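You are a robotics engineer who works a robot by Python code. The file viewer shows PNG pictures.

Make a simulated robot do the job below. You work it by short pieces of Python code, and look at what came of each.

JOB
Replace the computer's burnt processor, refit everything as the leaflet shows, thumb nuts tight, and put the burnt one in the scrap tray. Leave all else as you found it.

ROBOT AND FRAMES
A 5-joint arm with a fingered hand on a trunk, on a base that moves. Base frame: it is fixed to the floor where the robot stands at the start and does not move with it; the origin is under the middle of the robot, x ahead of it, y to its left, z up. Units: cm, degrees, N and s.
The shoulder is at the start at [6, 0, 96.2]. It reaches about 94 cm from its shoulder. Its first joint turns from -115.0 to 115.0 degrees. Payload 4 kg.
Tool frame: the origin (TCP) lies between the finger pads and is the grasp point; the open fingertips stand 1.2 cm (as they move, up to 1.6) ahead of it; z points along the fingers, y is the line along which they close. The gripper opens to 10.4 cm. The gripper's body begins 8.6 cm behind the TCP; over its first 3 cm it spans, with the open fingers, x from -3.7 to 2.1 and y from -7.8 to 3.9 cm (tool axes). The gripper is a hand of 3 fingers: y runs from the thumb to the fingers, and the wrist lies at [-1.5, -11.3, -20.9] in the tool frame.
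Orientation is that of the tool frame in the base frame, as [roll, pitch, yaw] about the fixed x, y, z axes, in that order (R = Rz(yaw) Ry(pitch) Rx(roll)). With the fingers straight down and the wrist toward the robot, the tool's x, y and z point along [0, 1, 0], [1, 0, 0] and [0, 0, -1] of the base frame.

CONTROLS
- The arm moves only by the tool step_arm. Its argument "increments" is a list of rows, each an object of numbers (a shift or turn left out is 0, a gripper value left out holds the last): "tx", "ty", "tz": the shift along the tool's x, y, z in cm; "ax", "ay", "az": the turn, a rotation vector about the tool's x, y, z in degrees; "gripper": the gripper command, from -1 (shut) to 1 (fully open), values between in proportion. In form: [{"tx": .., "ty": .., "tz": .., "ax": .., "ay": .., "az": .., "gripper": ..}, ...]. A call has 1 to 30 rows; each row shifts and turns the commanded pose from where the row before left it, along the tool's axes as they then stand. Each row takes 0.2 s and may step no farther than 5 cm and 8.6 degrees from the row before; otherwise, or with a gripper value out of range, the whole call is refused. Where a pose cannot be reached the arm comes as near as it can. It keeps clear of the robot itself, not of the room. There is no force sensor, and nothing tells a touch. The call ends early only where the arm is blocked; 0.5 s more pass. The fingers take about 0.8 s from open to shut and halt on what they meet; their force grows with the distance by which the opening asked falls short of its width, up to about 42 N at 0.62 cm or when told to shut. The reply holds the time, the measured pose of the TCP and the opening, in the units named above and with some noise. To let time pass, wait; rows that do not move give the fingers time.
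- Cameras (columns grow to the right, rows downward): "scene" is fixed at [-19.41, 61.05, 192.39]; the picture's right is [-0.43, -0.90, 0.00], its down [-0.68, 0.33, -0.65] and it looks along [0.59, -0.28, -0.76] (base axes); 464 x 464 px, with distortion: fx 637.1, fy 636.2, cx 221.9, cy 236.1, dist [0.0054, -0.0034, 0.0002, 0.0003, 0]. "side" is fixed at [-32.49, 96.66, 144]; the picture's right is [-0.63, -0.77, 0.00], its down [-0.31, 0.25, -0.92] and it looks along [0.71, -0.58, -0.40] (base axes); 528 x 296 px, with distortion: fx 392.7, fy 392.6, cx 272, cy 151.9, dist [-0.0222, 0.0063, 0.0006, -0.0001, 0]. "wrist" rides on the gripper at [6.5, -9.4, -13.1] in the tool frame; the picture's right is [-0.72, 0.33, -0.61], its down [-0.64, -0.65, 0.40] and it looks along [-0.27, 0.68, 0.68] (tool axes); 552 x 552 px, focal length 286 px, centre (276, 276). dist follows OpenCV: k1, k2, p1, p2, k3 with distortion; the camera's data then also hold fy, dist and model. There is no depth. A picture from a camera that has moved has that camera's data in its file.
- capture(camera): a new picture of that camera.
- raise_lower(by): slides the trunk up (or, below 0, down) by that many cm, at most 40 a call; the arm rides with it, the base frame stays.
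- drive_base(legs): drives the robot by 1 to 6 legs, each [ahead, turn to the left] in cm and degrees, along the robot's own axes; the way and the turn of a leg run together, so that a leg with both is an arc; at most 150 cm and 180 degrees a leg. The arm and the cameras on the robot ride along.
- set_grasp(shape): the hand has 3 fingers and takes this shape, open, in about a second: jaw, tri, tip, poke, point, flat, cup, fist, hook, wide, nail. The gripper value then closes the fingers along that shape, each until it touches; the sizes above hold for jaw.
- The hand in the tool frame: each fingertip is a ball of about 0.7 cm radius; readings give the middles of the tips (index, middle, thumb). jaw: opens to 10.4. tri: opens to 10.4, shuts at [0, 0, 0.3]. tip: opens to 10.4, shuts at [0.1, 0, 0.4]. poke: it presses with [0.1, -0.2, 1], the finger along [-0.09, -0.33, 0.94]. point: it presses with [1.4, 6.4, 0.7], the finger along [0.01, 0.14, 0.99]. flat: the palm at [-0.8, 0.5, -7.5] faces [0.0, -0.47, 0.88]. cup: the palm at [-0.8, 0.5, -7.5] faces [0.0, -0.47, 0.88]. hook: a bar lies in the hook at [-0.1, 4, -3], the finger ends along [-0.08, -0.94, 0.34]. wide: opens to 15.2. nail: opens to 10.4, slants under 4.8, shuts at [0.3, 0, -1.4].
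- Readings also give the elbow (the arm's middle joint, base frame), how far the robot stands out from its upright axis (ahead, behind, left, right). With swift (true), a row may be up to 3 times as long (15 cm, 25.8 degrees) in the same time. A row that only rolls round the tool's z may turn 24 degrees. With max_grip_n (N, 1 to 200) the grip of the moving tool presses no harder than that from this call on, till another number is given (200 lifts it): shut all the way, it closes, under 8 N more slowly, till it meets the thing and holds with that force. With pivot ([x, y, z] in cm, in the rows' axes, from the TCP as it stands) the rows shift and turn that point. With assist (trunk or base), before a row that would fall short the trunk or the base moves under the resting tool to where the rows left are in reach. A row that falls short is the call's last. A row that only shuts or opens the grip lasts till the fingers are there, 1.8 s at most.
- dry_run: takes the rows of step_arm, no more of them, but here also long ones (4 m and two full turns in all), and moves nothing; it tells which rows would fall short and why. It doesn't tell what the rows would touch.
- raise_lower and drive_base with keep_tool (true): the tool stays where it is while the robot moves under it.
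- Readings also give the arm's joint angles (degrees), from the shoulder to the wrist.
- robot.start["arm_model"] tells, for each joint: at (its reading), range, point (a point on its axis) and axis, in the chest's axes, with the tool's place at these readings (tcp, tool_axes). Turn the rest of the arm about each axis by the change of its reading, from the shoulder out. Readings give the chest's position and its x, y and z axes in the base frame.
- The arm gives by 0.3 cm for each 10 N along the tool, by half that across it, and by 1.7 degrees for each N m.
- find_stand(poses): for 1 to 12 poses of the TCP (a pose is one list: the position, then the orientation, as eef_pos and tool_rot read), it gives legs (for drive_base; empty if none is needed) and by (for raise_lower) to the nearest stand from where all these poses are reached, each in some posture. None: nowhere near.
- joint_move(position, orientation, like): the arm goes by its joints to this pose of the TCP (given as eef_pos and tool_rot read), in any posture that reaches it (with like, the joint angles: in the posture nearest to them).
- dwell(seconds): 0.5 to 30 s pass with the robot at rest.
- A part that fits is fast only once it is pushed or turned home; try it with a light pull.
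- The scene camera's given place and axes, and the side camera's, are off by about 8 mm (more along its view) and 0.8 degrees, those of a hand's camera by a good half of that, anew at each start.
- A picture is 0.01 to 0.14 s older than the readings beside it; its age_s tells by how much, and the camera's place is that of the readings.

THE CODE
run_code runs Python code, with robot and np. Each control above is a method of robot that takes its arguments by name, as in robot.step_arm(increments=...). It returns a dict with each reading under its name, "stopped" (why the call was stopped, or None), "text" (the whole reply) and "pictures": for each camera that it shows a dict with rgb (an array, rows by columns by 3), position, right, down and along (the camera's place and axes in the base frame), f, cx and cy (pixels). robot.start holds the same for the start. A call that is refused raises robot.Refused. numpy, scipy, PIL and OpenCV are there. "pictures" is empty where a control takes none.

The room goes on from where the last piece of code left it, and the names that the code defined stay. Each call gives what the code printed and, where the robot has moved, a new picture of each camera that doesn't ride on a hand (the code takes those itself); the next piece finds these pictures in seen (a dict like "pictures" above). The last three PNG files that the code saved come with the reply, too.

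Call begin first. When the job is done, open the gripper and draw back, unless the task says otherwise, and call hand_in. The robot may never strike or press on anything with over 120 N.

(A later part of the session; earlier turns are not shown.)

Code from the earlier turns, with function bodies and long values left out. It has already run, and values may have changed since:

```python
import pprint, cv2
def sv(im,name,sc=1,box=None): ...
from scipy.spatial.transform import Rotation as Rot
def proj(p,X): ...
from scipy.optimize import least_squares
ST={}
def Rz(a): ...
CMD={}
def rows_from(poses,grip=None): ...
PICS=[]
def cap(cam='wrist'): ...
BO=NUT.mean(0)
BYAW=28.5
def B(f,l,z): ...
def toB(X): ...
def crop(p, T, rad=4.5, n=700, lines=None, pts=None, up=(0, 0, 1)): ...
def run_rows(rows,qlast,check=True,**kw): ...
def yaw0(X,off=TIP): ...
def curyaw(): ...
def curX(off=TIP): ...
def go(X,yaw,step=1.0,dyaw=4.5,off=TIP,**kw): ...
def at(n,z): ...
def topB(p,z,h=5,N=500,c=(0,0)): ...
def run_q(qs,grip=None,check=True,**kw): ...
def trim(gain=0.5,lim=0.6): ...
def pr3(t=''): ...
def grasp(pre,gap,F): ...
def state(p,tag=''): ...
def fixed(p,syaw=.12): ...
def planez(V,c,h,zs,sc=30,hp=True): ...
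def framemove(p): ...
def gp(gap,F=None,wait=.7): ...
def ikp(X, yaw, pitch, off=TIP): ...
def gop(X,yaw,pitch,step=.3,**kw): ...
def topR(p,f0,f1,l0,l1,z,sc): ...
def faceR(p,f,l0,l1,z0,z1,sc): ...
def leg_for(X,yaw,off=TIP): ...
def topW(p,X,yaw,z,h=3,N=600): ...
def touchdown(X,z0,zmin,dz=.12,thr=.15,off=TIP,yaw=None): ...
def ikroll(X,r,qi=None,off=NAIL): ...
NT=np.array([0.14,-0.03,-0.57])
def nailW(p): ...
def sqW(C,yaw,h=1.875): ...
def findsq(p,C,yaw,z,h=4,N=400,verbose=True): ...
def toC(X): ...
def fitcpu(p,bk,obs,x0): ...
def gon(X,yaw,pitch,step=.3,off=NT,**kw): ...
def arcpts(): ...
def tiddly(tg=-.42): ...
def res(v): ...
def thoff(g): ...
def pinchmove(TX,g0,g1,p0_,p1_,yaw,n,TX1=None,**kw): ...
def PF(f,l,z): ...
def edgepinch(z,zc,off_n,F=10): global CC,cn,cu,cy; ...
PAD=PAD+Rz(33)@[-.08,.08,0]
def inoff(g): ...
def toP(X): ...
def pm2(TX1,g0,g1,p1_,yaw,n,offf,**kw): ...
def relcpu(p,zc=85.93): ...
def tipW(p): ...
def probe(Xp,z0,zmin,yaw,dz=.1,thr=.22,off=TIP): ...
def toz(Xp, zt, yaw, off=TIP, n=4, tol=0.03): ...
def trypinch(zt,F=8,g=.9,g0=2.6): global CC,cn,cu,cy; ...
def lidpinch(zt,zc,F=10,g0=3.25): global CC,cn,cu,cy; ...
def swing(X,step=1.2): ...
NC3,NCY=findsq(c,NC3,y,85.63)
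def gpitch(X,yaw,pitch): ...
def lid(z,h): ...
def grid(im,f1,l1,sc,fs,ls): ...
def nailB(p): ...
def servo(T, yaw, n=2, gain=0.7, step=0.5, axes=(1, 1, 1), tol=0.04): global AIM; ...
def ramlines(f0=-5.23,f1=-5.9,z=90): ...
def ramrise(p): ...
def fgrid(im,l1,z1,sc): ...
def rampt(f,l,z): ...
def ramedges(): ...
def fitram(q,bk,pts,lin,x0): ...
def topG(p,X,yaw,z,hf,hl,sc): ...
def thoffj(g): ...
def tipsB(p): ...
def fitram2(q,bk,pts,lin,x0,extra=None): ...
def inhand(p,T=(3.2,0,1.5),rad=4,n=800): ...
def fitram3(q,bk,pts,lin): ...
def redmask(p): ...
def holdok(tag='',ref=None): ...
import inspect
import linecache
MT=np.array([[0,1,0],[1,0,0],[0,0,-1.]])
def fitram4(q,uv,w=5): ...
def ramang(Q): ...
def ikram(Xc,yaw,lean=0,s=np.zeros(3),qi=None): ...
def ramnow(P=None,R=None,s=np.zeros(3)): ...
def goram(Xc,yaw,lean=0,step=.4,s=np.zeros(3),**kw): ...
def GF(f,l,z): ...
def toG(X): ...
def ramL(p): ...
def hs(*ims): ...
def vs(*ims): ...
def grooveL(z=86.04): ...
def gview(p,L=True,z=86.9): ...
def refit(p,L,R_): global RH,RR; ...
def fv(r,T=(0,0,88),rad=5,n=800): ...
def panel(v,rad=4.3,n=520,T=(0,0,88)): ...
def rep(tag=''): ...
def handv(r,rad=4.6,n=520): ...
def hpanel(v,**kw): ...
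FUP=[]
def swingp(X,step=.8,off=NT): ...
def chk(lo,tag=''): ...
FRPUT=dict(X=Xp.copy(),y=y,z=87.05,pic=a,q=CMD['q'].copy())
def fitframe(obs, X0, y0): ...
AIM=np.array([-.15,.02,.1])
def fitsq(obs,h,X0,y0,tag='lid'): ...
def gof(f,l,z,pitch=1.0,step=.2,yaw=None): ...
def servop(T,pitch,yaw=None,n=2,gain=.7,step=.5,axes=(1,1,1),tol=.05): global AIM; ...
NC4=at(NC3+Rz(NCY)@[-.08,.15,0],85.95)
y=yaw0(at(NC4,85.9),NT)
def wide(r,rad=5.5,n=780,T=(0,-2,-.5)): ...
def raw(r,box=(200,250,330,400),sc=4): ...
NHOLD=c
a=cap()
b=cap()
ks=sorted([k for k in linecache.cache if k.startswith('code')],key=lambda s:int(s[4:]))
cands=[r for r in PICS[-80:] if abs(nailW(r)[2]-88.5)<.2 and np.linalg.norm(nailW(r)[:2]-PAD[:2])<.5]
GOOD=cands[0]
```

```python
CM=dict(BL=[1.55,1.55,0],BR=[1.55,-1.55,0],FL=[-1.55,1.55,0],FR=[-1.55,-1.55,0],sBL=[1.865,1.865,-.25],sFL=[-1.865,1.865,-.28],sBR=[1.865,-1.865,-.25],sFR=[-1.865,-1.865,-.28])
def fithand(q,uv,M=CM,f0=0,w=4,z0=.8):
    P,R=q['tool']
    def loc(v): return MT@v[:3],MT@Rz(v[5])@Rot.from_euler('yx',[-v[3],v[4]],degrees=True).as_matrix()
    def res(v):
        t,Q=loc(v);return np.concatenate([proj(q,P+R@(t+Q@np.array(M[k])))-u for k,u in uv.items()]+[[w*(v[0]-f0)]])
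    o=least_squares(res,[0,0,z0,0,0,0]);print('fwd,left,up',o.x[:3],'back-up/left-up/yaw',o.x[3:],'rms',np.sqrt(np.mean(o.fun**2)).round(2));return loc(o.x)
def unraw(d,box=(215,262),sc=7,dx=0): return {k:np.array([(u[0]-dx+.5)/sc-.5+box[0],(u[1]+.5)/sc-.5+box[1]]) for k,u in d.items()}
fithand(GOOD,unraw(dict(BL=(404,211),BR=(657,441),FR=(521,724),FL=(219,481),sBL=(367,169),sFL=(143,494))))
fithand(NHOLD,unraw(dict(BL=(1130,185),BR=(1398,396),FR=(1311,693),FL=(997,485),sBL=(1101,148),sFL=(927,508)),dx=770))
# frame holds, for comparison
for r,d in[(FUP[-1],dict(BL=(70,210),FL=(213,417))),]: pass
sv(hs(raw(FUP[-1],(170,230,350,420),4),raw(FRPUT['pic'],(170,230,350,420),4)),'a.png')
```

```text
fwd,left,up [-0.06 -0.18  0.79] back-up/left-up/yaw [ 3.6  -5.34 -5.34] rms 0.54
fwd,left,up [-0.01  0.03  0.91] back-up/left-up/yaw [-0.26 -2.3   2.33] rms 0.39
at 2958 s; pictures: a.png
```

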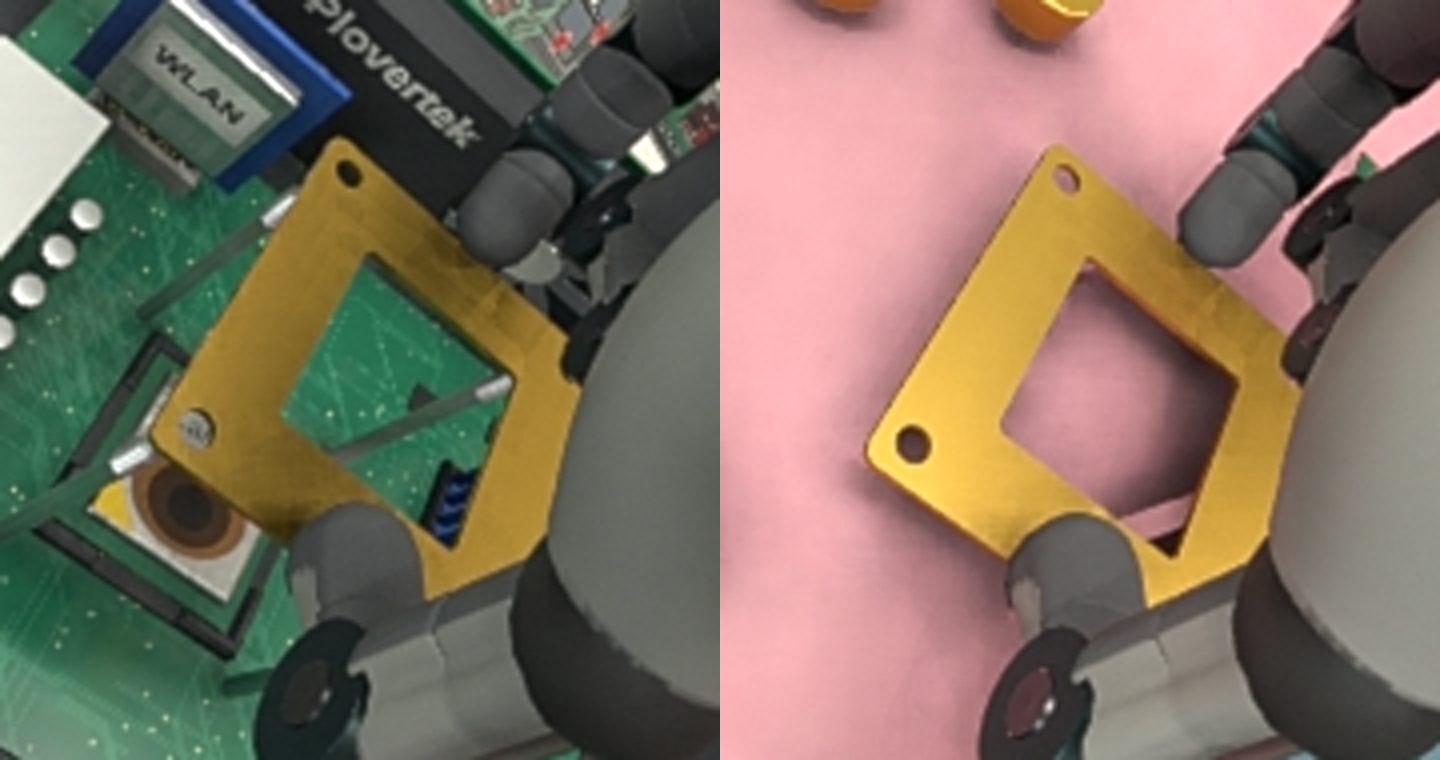

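```python
NC5=NC4+Rz(y)@[1.17,-.16,0];y=yaw0(at(NC5,85.8),NT);print(y);gp(3.25,6,.5)
Xp=NC5+Rz(y)@[0,.15,0]
swingp(at(Xp,88),1);trim(.6);go(at(Xp,86.8),y,step=.4,off=NT);trim(.5);gon(at(Xp,86.3),y,1.0);a=cap();print(Rz(-y)@(nailW(a)-NC5))
def lower(Xp,y,pitch,z0,zt,thr=.12):
    zc=z0
    while True:
        gon(at(Xp,zc),y,pitch,step=.2);zm=np.mean([nailW(cap())[2] for _ in range(2)]);print(round(zc,2),round(zm,2),end=' | ')
        if zm-zc>thr or zm<zt+.025 or zc<zt-.25:break
        zc-=min(.15,max(.05,zm-zt))
    print();return zc
zc=lower(Xp,y,1.0,85.85,85.65,.2);b=cap();print(Rz(-y)@(nailW(b)-NC5))
gp(1.6,6,.5);pr3('shut');c=cap();v=[b,c]
if ST['finger_gap']>2.3:
    gon(at(Xp,86.4),y,1.0,step=.2);pr3('lift');v.append(cap())
sv(vs(hs(*[raw(r,(215,262,325,382),4.7) for r in v]),topG(a,NC5,y,85.95,2.5,7.7,100)),'a.png')
```

```text
-18.732636456244823
[0.04 0.1  0.42]
85.85 85.9 | 85.7 85.73 | 85.62 85.65 | 
[ 0.09  0.15 -0.3 ]
shut 2.87 3.14 [[0.23, 2.2, -1.32], [-0.9, -0.21, -5.85], [0.21, -2.34, -1.51]] 2966.9
lift 2.9 3.01 [[0.23, 2.2, -1.32], [-0.91, -0.23, -5.88], [0.34, -2.21, -1.44]] 2968.0
at 2968 s; pictures: scene, side, a.png
```

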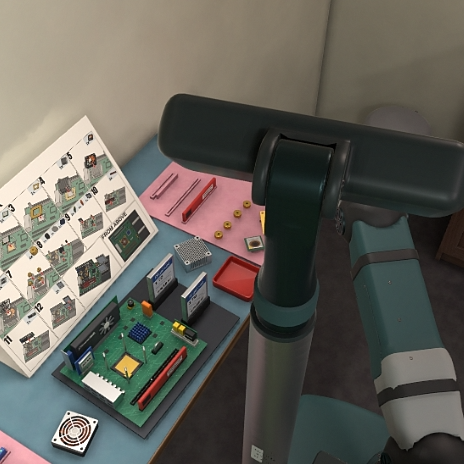

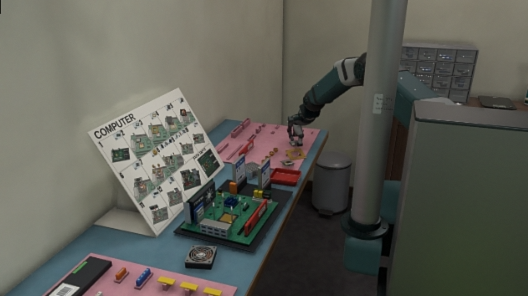

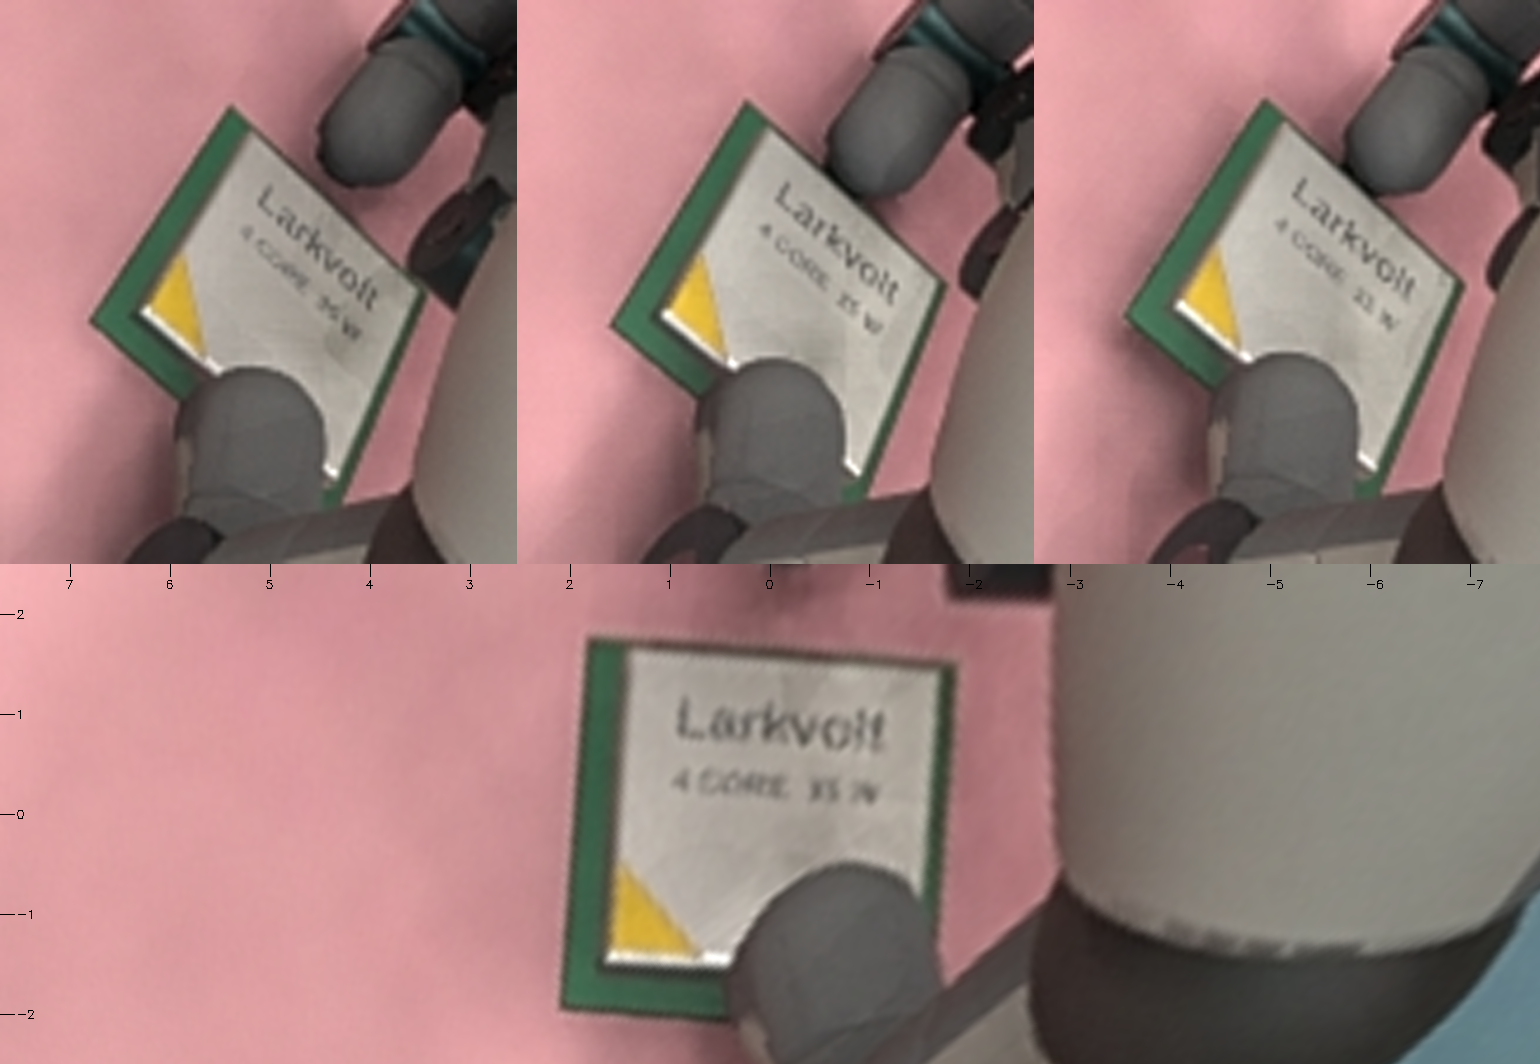

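```python
v=[v[-1]]
try:
    for k in range(5):
        for d in([0,0,1.0],[1,-3,.8],[1,-3,.1],[0,0,.1]):
            X=at(Xp,86.3)+Rz(y)@d;gon(X,yaw0(X,NT),1.0,step=1.0)
            if ST['finger_gap']<2.5: raise RuntimeError('slipped')
        pr3(k);v.append(cap())
except RuntimeError as e: print(e);pr3();v.append(cap())
ims=[raw(r,(215,262,325,382),4.7) for r in v];ims+=[ims[0]*0]*(6-len(ims));sv(vs(hs(*ims[:3]),hs(*ims[3:6])),'a.png')
```

```text
0 2.9 3.01 [[0.23, 2.2, -1.32], [-0.91, -0.23, -5.88], [0.34, -2.21, -1.44]] 2972.0
slipped
 1.68 1.78 [[0.37, 1.54, -1.26], [-0.89, -0.45, -4.8], [0.31, -1.64, -1.57]] 2973.9
at 2974 s; pictures: scene, side, a.png
```

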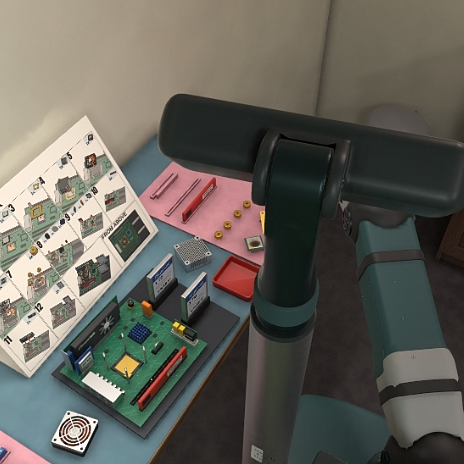

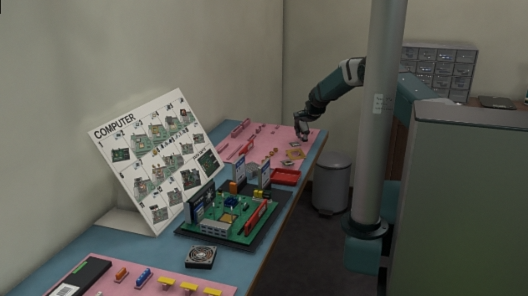

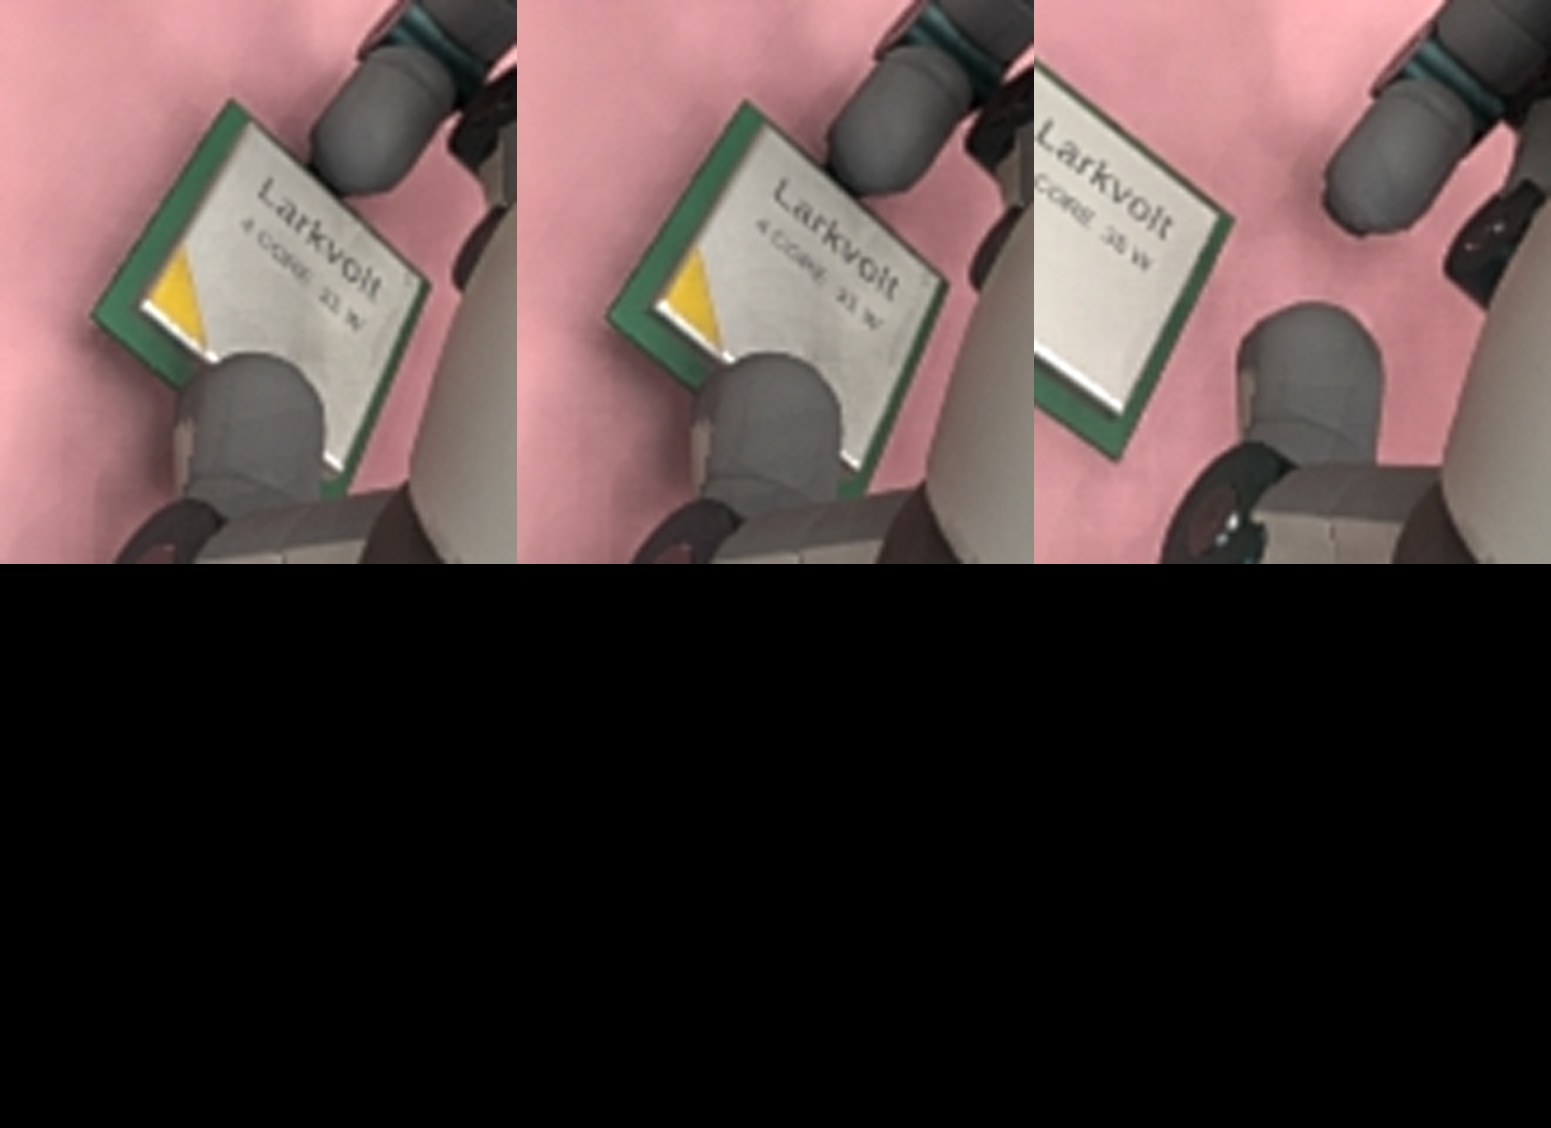

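```python
H2=v[0]
for w in(4,.01):
    fithand(H2,unraw(dict(BL=(250,124),BR=(421,287),FR=(344,470),FL=(142,302),sBL=(232,99),sFL=(91,314)),sc=4.7),w=w)
    fithand(GOOD,unraw(dict(BL=(404,211),BR=(657,441),FR=(521,724),FL=(219,481),sBL=(367,169),sFL=(143,494))),w=w)
    fithand(NHOLD,unraw(dict(BL=(1130,185),BR=(1398,396),FR=(1311,693),FL=(997,485),sBL=(1101,148),sFL=(927,508)),dx=770),w=w)
a=cap();print(nailW(a));sv(hs(topG(a,NC5,y,85.95,3,3,130),crop(a,NC5,3,780)),'a.png')
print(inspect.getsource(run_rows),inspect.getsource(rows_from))
```

```text
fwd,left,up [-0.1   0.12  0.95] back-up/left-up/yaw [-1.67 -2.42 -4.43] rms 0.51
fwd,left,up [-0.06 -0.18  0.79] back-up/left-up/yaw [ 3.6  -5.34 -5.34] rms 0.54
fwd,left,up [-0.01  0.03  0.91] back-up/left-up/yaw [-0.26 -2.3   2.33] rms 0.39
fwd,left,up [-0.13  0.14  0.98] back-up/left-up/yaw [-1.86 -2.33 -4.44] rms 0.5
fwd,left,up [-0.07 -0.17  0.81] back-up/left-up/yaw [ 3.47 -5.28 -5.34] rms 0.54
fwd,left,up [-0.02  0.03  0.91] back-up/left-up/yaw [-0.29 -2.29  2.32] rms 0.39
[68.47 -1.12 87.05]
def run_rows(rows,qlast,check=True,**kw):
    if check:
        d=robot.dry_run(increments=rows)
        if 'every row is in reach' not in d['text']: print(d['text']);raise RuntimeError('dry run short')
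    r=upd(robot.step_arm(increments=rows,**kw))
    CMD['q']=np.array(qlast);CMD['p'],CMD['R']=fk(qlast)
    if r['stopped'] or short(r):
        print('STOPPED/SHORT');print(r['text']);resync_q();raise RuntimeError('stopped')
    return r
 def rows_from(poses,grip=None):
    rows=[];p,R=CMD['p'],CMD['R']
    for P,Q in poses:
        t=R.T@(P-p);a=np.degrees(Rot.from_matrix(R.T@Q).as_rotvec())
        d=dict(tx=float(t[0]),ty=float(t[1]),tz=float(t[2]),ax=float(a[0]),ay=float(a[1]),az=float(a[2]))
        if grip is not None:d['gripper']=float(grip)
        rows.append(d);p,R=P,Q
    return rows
at 2974 s; pictures: a.png
```

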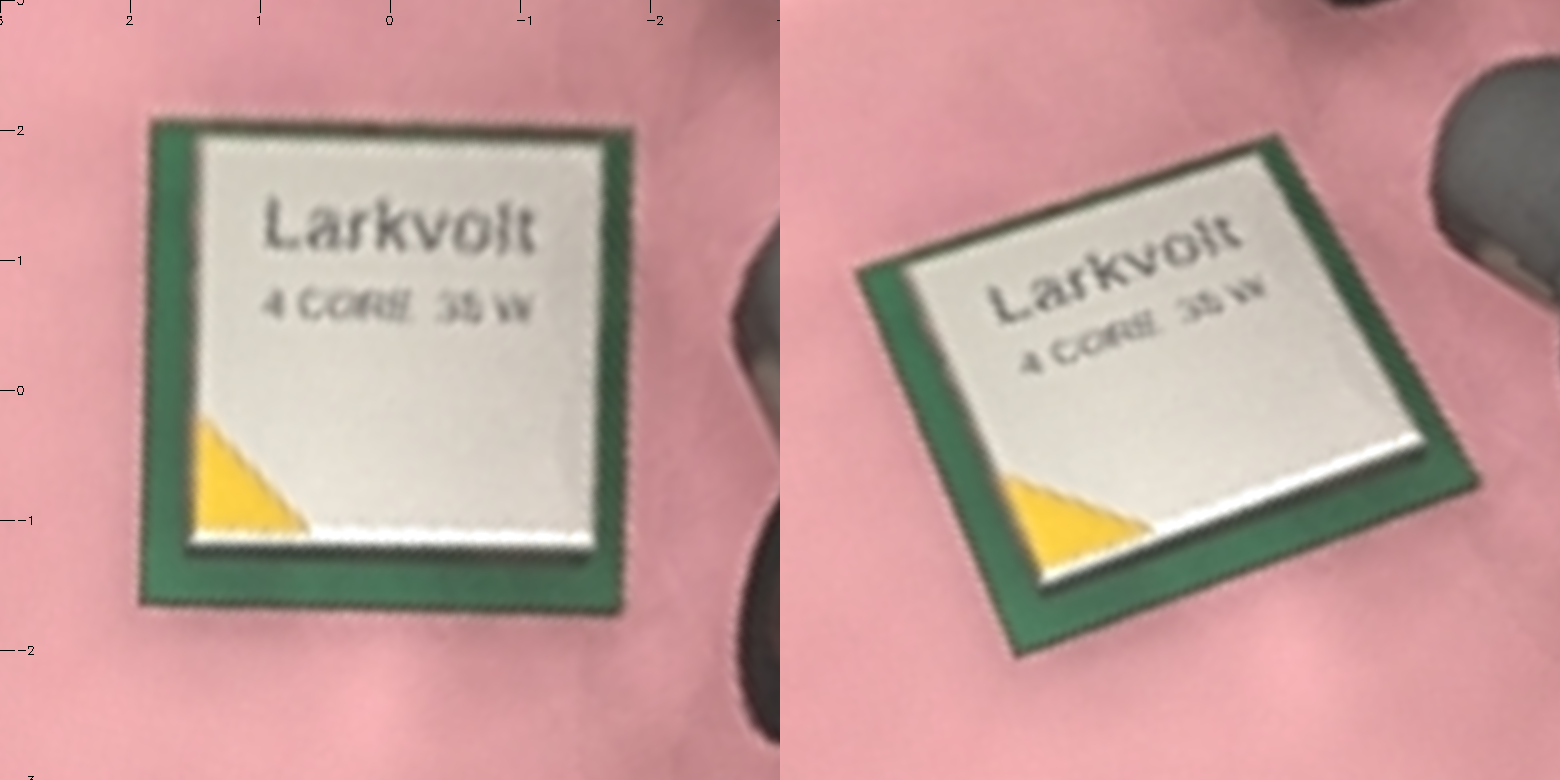

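```python
def findlid(p,C,yaw,z=85.95,h=3.2,N=448):
    # the substrate's outline is the sharpest feature: use its left, front, right edges at its own height
    X,yy=findsq(p,C,yaw,z-.33,h,N,False);return at(X,z),yy
NC5=NC5+Rz(y)@[.36,-.04,0];print(findlid(a,NC5,y),NC5)
def pinchnew(C,zt,F,pitch=0.,dl=.15,df=0.,psi=0.):
    global y,Xp
    y=yaw0(at(C,85.8),NT)+psi;Xp=C+Rz(y)@[df,dl,0]
    gon(at(curX(NT),max(curX(NT)[2],86.9)),curyaw(),0,step=.5);gp(3.25,F,.5)
    gon(at(Xp,86.9),y,pitch,step=.8);trim(.6);gon(at(Xp,86.3),y,pitch);a=cap();e=Rz(-y)@(nailW(a)-Xp);Xp=Xp-.5*Rz(y)@[e[0],e[1],0]
    zc=lower(Xp,y,pitch,85.9,zt,.2);b=cap();print('rel',Rz(-y)@(nailW(b)-C))
    gp(1.6,F,.5);pr3('shut');v=[b,cap()]
    if ST['finger_gap']>2.3: gon(at(Xp,86.3),y,pitch,step=.2);pr3('lift');v.append(cap())
    return v
def shake(v,n,pitch=0.):
    try:
        if ST['finger_gap']<2.3: raise RuntimeError('no hold')
        for k in range(n):
            for d in([0,0,.8],[.7,-2.5,.6],[.7,-2.5,0],[0,0,0]):
                X=at(Xp,86.3)+Rz(y)@d;gon(X,yaw0(X,NT),pitch,step=1.0)
                if ST['finger_gap']<2.3: raise RuntimeError('slipped %s'%d)
            pr3(k)
    except RuntimeError as e: print(e);pr3()
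    v.append(cap());return v
def rawpanel(v):
    ims=[raw(r,(215,262,325,382),3.6) for r in v];return hs(*ims)
v=pinchnew(NC5,85.68,18);v=shake(v,7);sv(rawpanel(v),'a.png')
```

```text
(array([68.79,  1.61, 85.95]), np.float64(-19.97800076460206)) [68.78  1.62 85.95]
85.9 85.96 | 85.75 85.8 | 85.63 85.67 | 
rel [-0.09  0.26 -0.28]
shut 2.76 3.01 [[0.24, 2.14, -1.29], [-0.9, -0.32, -5.75], [0.14, -2.27, -1.4]] 2982.2
lift 2.75 2.95 [[0.28, 2.08, -1.26], [-0.9, -0.32, -5.75], [0.14, -2.27, -1.4]] 2983.3
0 2.77 2.95 [[0.28, 2.08, -1.26], [-0.95, -0.14, -5.88], [0.14, -2.27, -1.4]] 2986.3
1 2.77 2.95 [[0.28, 2.08, -1.26], [-0.95, -0.14, -5.88], [0.14, -2.27, -1.4]] 2989.5
2 2.77 2.95 [[0.28, 2.08, -1.26], [-0.95, -0.14, -5.88], [0.14, -2.27, -1.4]] 2992.7
3 2.77 2.95 [[0.28, 2.08, -1.26], [-0.95, -0.14, -5.88], [0.14, -2.27, -1.4]] 2996.0
slipped [0, 0, 0.8]
 1.64 1.74 [[0.31, 1.53, -1.44], [-0.87, -0.45, -4.76], [0.32, -1.61, -1.56]] 2996.8
at 2997 s; pictures: scene, side, a.png
```

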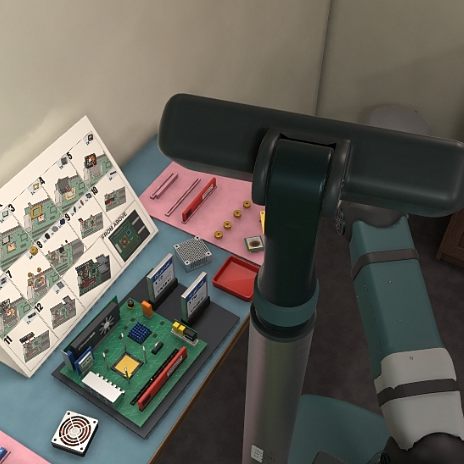

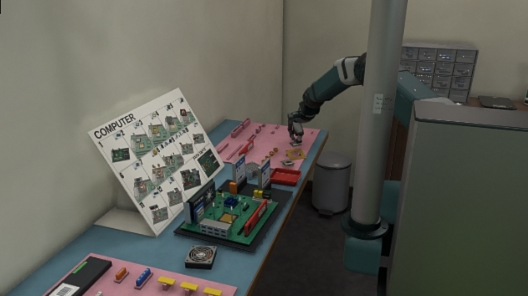

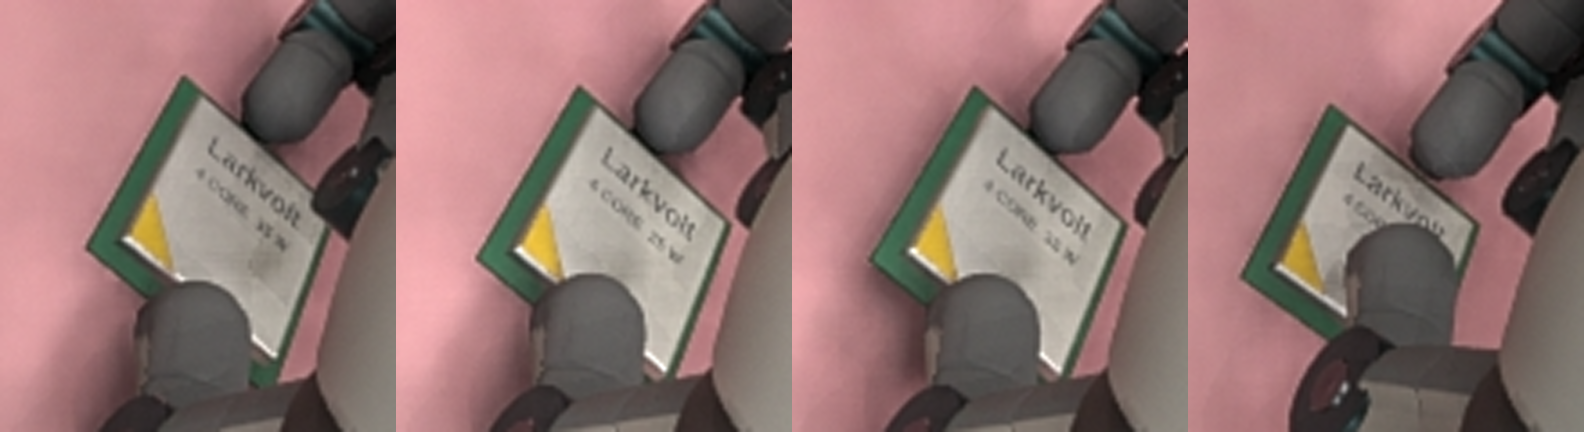

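```python
def ease(X,yaw=None,pitch=0.,vmax=.8,vup=.2,acc=.06,off=NT):
    # eased straight move; upward speed is limited to vup per row
    X0=curX(off);X=np.array(X,float);L=np.linalg.norm(X-X0)
    if L<1e-3:return
    dz=(X[2]-X0[2])/L;vm=min(vmax,vup/dz) if dz>1e-3 else vmax
    ac=acc if dz>.3 else 3*acc
    s=[0];v_=0
    while s[-1]<L-1e-6:
        v_=min(vm,v_+ac,max(ac,np.sqrt(2*ac*(L-s[-1]))));s.append(min(L,s[-1]+v_))
    p0_=np.degrees(np.arcsin(CMD['R'][2,1]));ps0=curyaw()-yaw0(X0,off);ps1=0 if yaw is None else yaw-yaw0(X,off);qs=[]
    for t in np.array(s[1:])/L:
        Y_=X0+(X-X0)*t;qs.append(ikp(Y_,yaw0(Y_,off)+ps0+(ps1-ps0)*t,p0_+(pitch-p0_)*t,off))
    run_q(qs)
def seecpu(C):
    gp(3.25,10,.5);X=at(C,88)+Rz(y)@[0,-2.5,0];swingp(at(curX(NT),87.5),.8);swingp(X,1);p=cap();C,cy_=findlid(p,C,y);print('cpu',C,round(cy_-yaw0(C,NT),1));return C
NC5=seecpu(NC5)
def shake2(v,n):
    try:
        if ST['finger_gap']<2.3: raise RuntimeError('no hold')
        for k in range(n):
            for d in([0,0,.9],[.7,-2.5,.8],[.7,-2.5,0],[0,0,0]):
                ease(at(Xp,86.3)+Rz(y)@d)
                if ST['finger_gap']<2.3: raise RuntimeError('slipped %s'%d)
            pr3(k)
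    except RuntimeError as e: print(e);pr3()
    v.append(cap());return v
v=pinchnew(NC5,85.7,15);v=shake2(v,8);sv(rawpanel(v),'a.png')
```

```text
cpu [68.87  1.33 85.95] 1.6
85.9 85.89 | 85.75 85.72 | 
rel [ 0.    0.24 -0.23]
shut 2.49 2.76 [[0.15, 1.99, -1.32], [-0.9, -0.32, -5.88], [0.19, -2.17, -1.41]] 3007.1
lift 2.44 2.72 [[0.2, 1.95, -1.37], [-0.9, -0.32, -5.88], [0.19, -2.17, -1.41]] 3008.0
0 2.43 2.85 [[0.22, 2.02, -1.32], [-0.9, -0.18, -5.91], [0.23, -2.23, -1.49]] 3013.6
1 2.43 2.85 [[0.22, 2.02, -1.32], [-0.9, -0.18, -5.91], [0.23, -2.23, -1.49]] 3019.7
2 2.43 2.78 [[0.22, 2.02, -1.32], [-0.9, -0.18, -5.91], [0.16, -2.16, -1.5]] 3025.5
3 2.43 2.73 [[0.22, 2.02, -1.32], [-0.9, -0.18, -5.91], [0.16, -2.11, -1.5]] 3031.5
4 2.46 2.69 [[0.22, 2.02, -1.32], [-0.9, -0.18, -5.91], [0.21, -2.07, -1.48]] 3036.9
5 2.39 2.8 [[0.22, 2.02, -1.32], [-0.9, -0.18, -5.91], [0.1, -2.18, -1.38]] 3042.5
6 2.44 2.79 [[0.22, 2.02, -1.32], [-0.9, -0.18, -5.91], [0.21, -2.17, -1.38]] 3048.3
7 2.44 2.82 [[0.22, 2.02, -1.32], [-0.9, -0.18, -5.91], [0.2, -2.2, -1.44]] 3053.9
at 3054 s; pictures: scene, side, a.png
```

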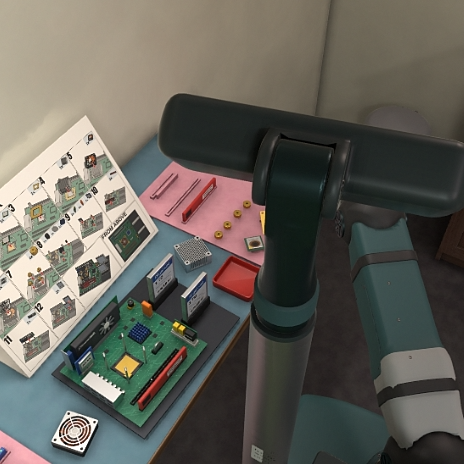

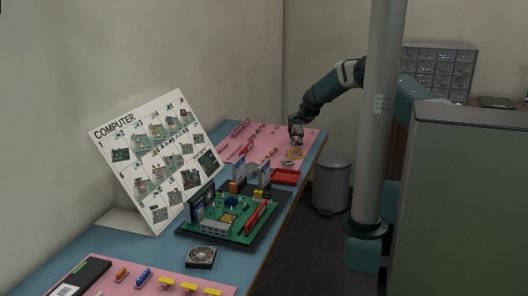

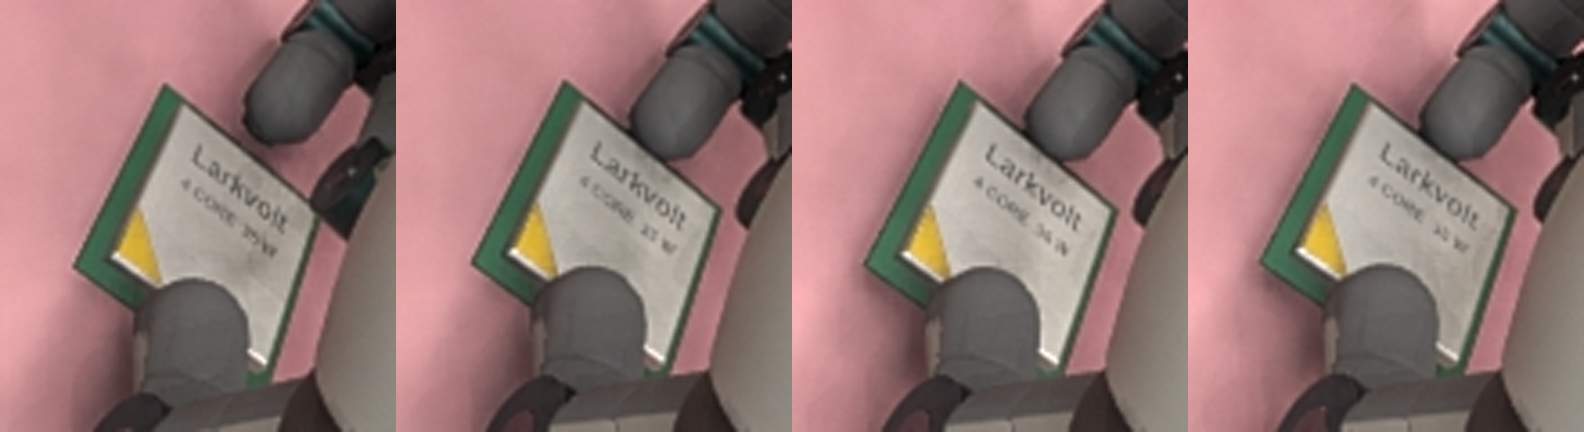

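```python
NHOLD=v[-1]
ease(at(curX(NT)+Rz(y)@[0,0,0],88.8));chk(2.2)
ease(B(-1.5,-42,92));chk(2.2)
ease(B(-2,-28,96));chk(2.2)
ease(B(-2,-25,98.2));chk(2.2)
ease(B(-1.5,-12,98.2));chk(2.2)
ease(B(-1,0,98.0));chk(2.2)
ease(B(-.1,.1,95));chk(2.2);p=cap();print(nailB(p),p['tool'][0]-CMD['p'],curyaw())
q=fixed(p);sv(hs(raw(p,(215,262,325,382),7),crop(q,B(0,0,87.2),3.2,840)),'a.png')
```

```text
2.45 2.72 [  0.31 -56.75  88.8 ]
 2.45 2.76 [ -1.5 -42.   92. ]
 2.45 2.84 [ -2. -28.  96.]
 2.44 2.71 [ -2.  -25.   98.2]
 2.45 2.7 [ -1.5 -12.   98.2]
 2.45 2.75 [-1.  0. 98.]
 2.45 2.75 [-0.1  0.1 95. ]
[-0.23  0.08 95.12] [-0.09 -0.16  0.13] 28.9977657825146
at 3080 s; pictures: scene, side, a.png
```

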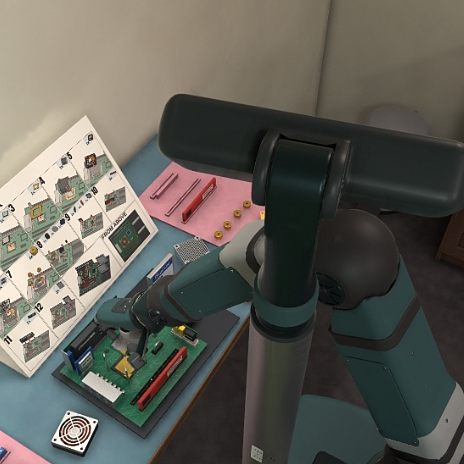

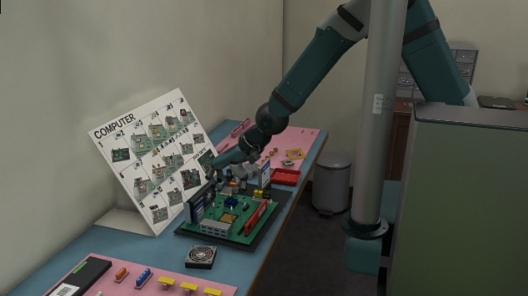

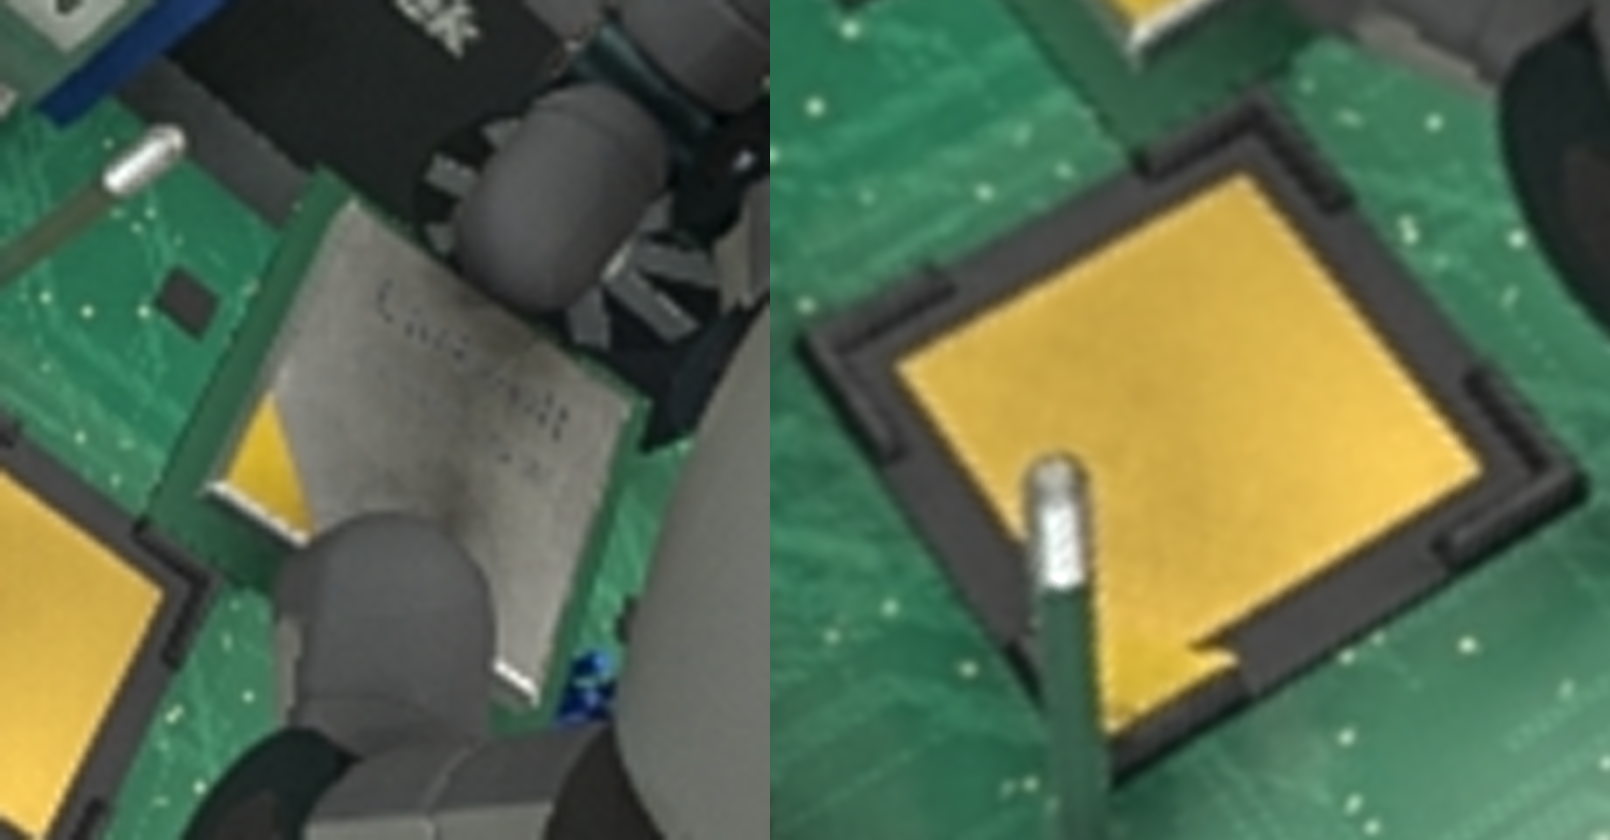

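```python
CH_,CR_=fithand(p,unraw(dict(BL=(352,201),BR=(634,402),FR=(539,698),FL=(210,485),sBL=(320,166),sBR=(652,399))),w=2)
# the picture of the seated burnt CPU with the open hand just round it
c_=[r for r in PICS if abs(nailW(r)[2]-87.27)<.15 and np.linalg.norm(nailW(r)[:2]-BO[:2])<.5 and 2.25<r['tips'][0,1]<2.45 and r['tips'][0,2]<-1.2]
print(len(c_));SEAT=c_[-1];print(nailB(SEAT))
sv(hs(raw(SEAT,(200,250,330,400),6),topB(fixed(SEAT),87.55,3,900)),'a.png')
```

```text
fwd,left,up [-0.03  0.03  0.82] back-up/left-up/yaw [-1.29 -7.5   0.53] rms 0.23
Traceback (most recent call last):
  File "code269", line 3, in <module>
    c_=[r for r in PICS if abs(nailW(r)[2]-87.27)<.15 and np.linalg.norm(nailW(r)[:2]-BO[:2])<.5 and 2.25<r['tips'][0,1]<2.45 and r['tips'][0,2]<-1.2]
                               ~~~~~^^^
  File "code115", line 7, in nailW
    def nailW(p): return p['tool'][0]+p['tool'][1]@NT
                         ~^^^^^^^^
KeyError: 'tool'
at 3080 s; pictures: none, as the robot has not moved
```

```python
c_=[r for r in PICS[-400:] if 'tool' in r and abs(nailW(r)[2]-87.27)<.15 and np.linalg.norm(nailW(r)[:2]-BO[:2])<.5 and 2.25<r['tips'][0,1]<2.45 and r['tips'][0,2]<-1.2]
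print(len(c_));SEAT=c_[-1];print(nailB(SEAT))
sv(hs(raw(SEAT,(200,250,330,400),6),topB(fixed(SEAT),87.55,3,900)),'a.png')
```

```text
1
[-0.18  0.17 87.14]
at 3080 s; pictures: a.png
```

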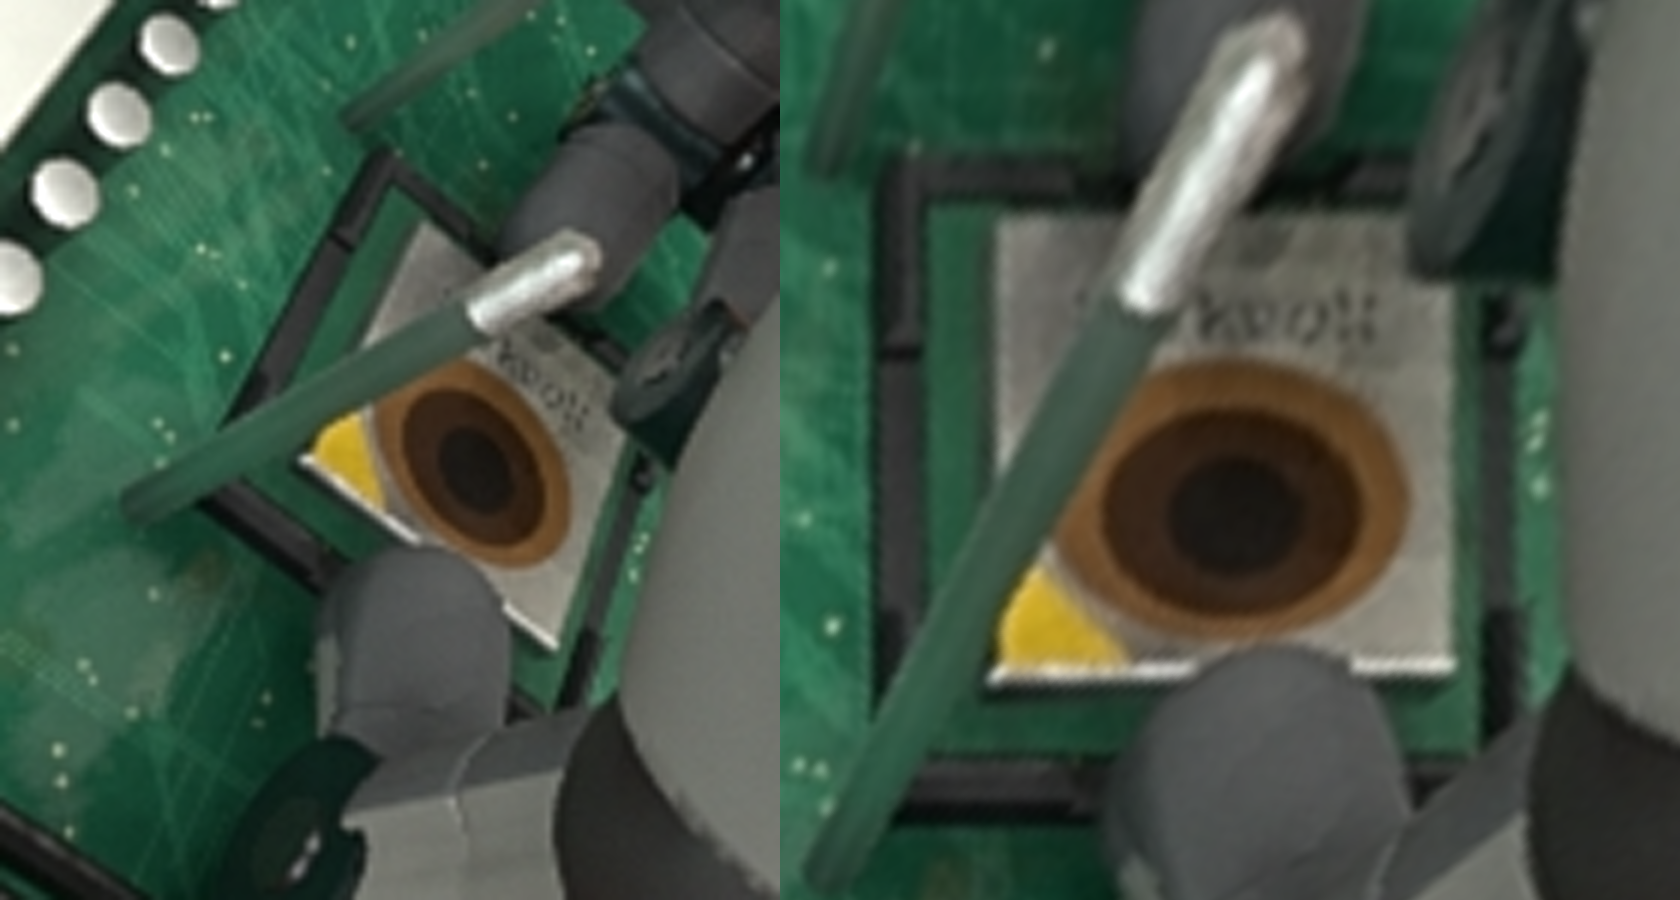

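```python
def eB(T,**kw): ease(B(*(np.array(T)+AIM)),BYAW,**kw)
def eservo(T,n=3,gain=.7,tol=.035,axes=(1,1,1)):
    global AIM
    for k in range(n):
        eB(T);p=cap();e=(nailB(p)-T)*axes;print('  N',nailB(p))
        if np.abs(e).max()<tol:break
        AIM=AIM-gain*np.clip(e,-.3,.3)
    return p
AIM=np.array([0.1,0,-.05])
eservo([.05,.2,93.6],1);chk(2.2);eservo([.05,.2,90.5],1);chk(2.2);p=eservo([.05,.2,88.1],3,axes=(1,1,0));chk(2.2)
def cpuL(q):
    P,R=q['tool'];W=lambda s:P+R@(CH_+CR_@np.array(s));return [[W([a*1.865,b*1.865,-.3]) for a,b in[(1,1),(1,-1),(-1,-1),(-1,1),(1,1)]],[W([a*1.55,b*1.55,0]) for a,b in[(1,1),(1,-1),(-1,-1),(-1,1),(1,1)]]]
q=fixed(p);print([toB(x) for x in cpuL(q)[0][:4]])
sv(hs(crop(q,B(0,0,87.5),3.2,800,lines=cpuL(q)),crop(q,B(0,0,87.5),3.2,800)),'a.png')
```

```text
N [ 0.16  0.13 93.69]
 2.45 2.75 [ 0.15  0.2  93.55]
  N [ 0.12  0.16 90.4 ]
 2.44 2.66 [ 0.07  0.25 90.39]
  N [ 0.11  0.2  88.1 ]
  N [ 0.04  0.23 88.07]
 2.44 2.66 [-0.02  0.28 88.06]
[array([ 1.88,  1.94, 87.74]), array([ 1.91, -1.76, 88.22]), array([-1.82, -1.78, 88.31]), array([-1.85,  1.92, 87.82])]
at 3085 s; pictures: scene, side, a.png
```

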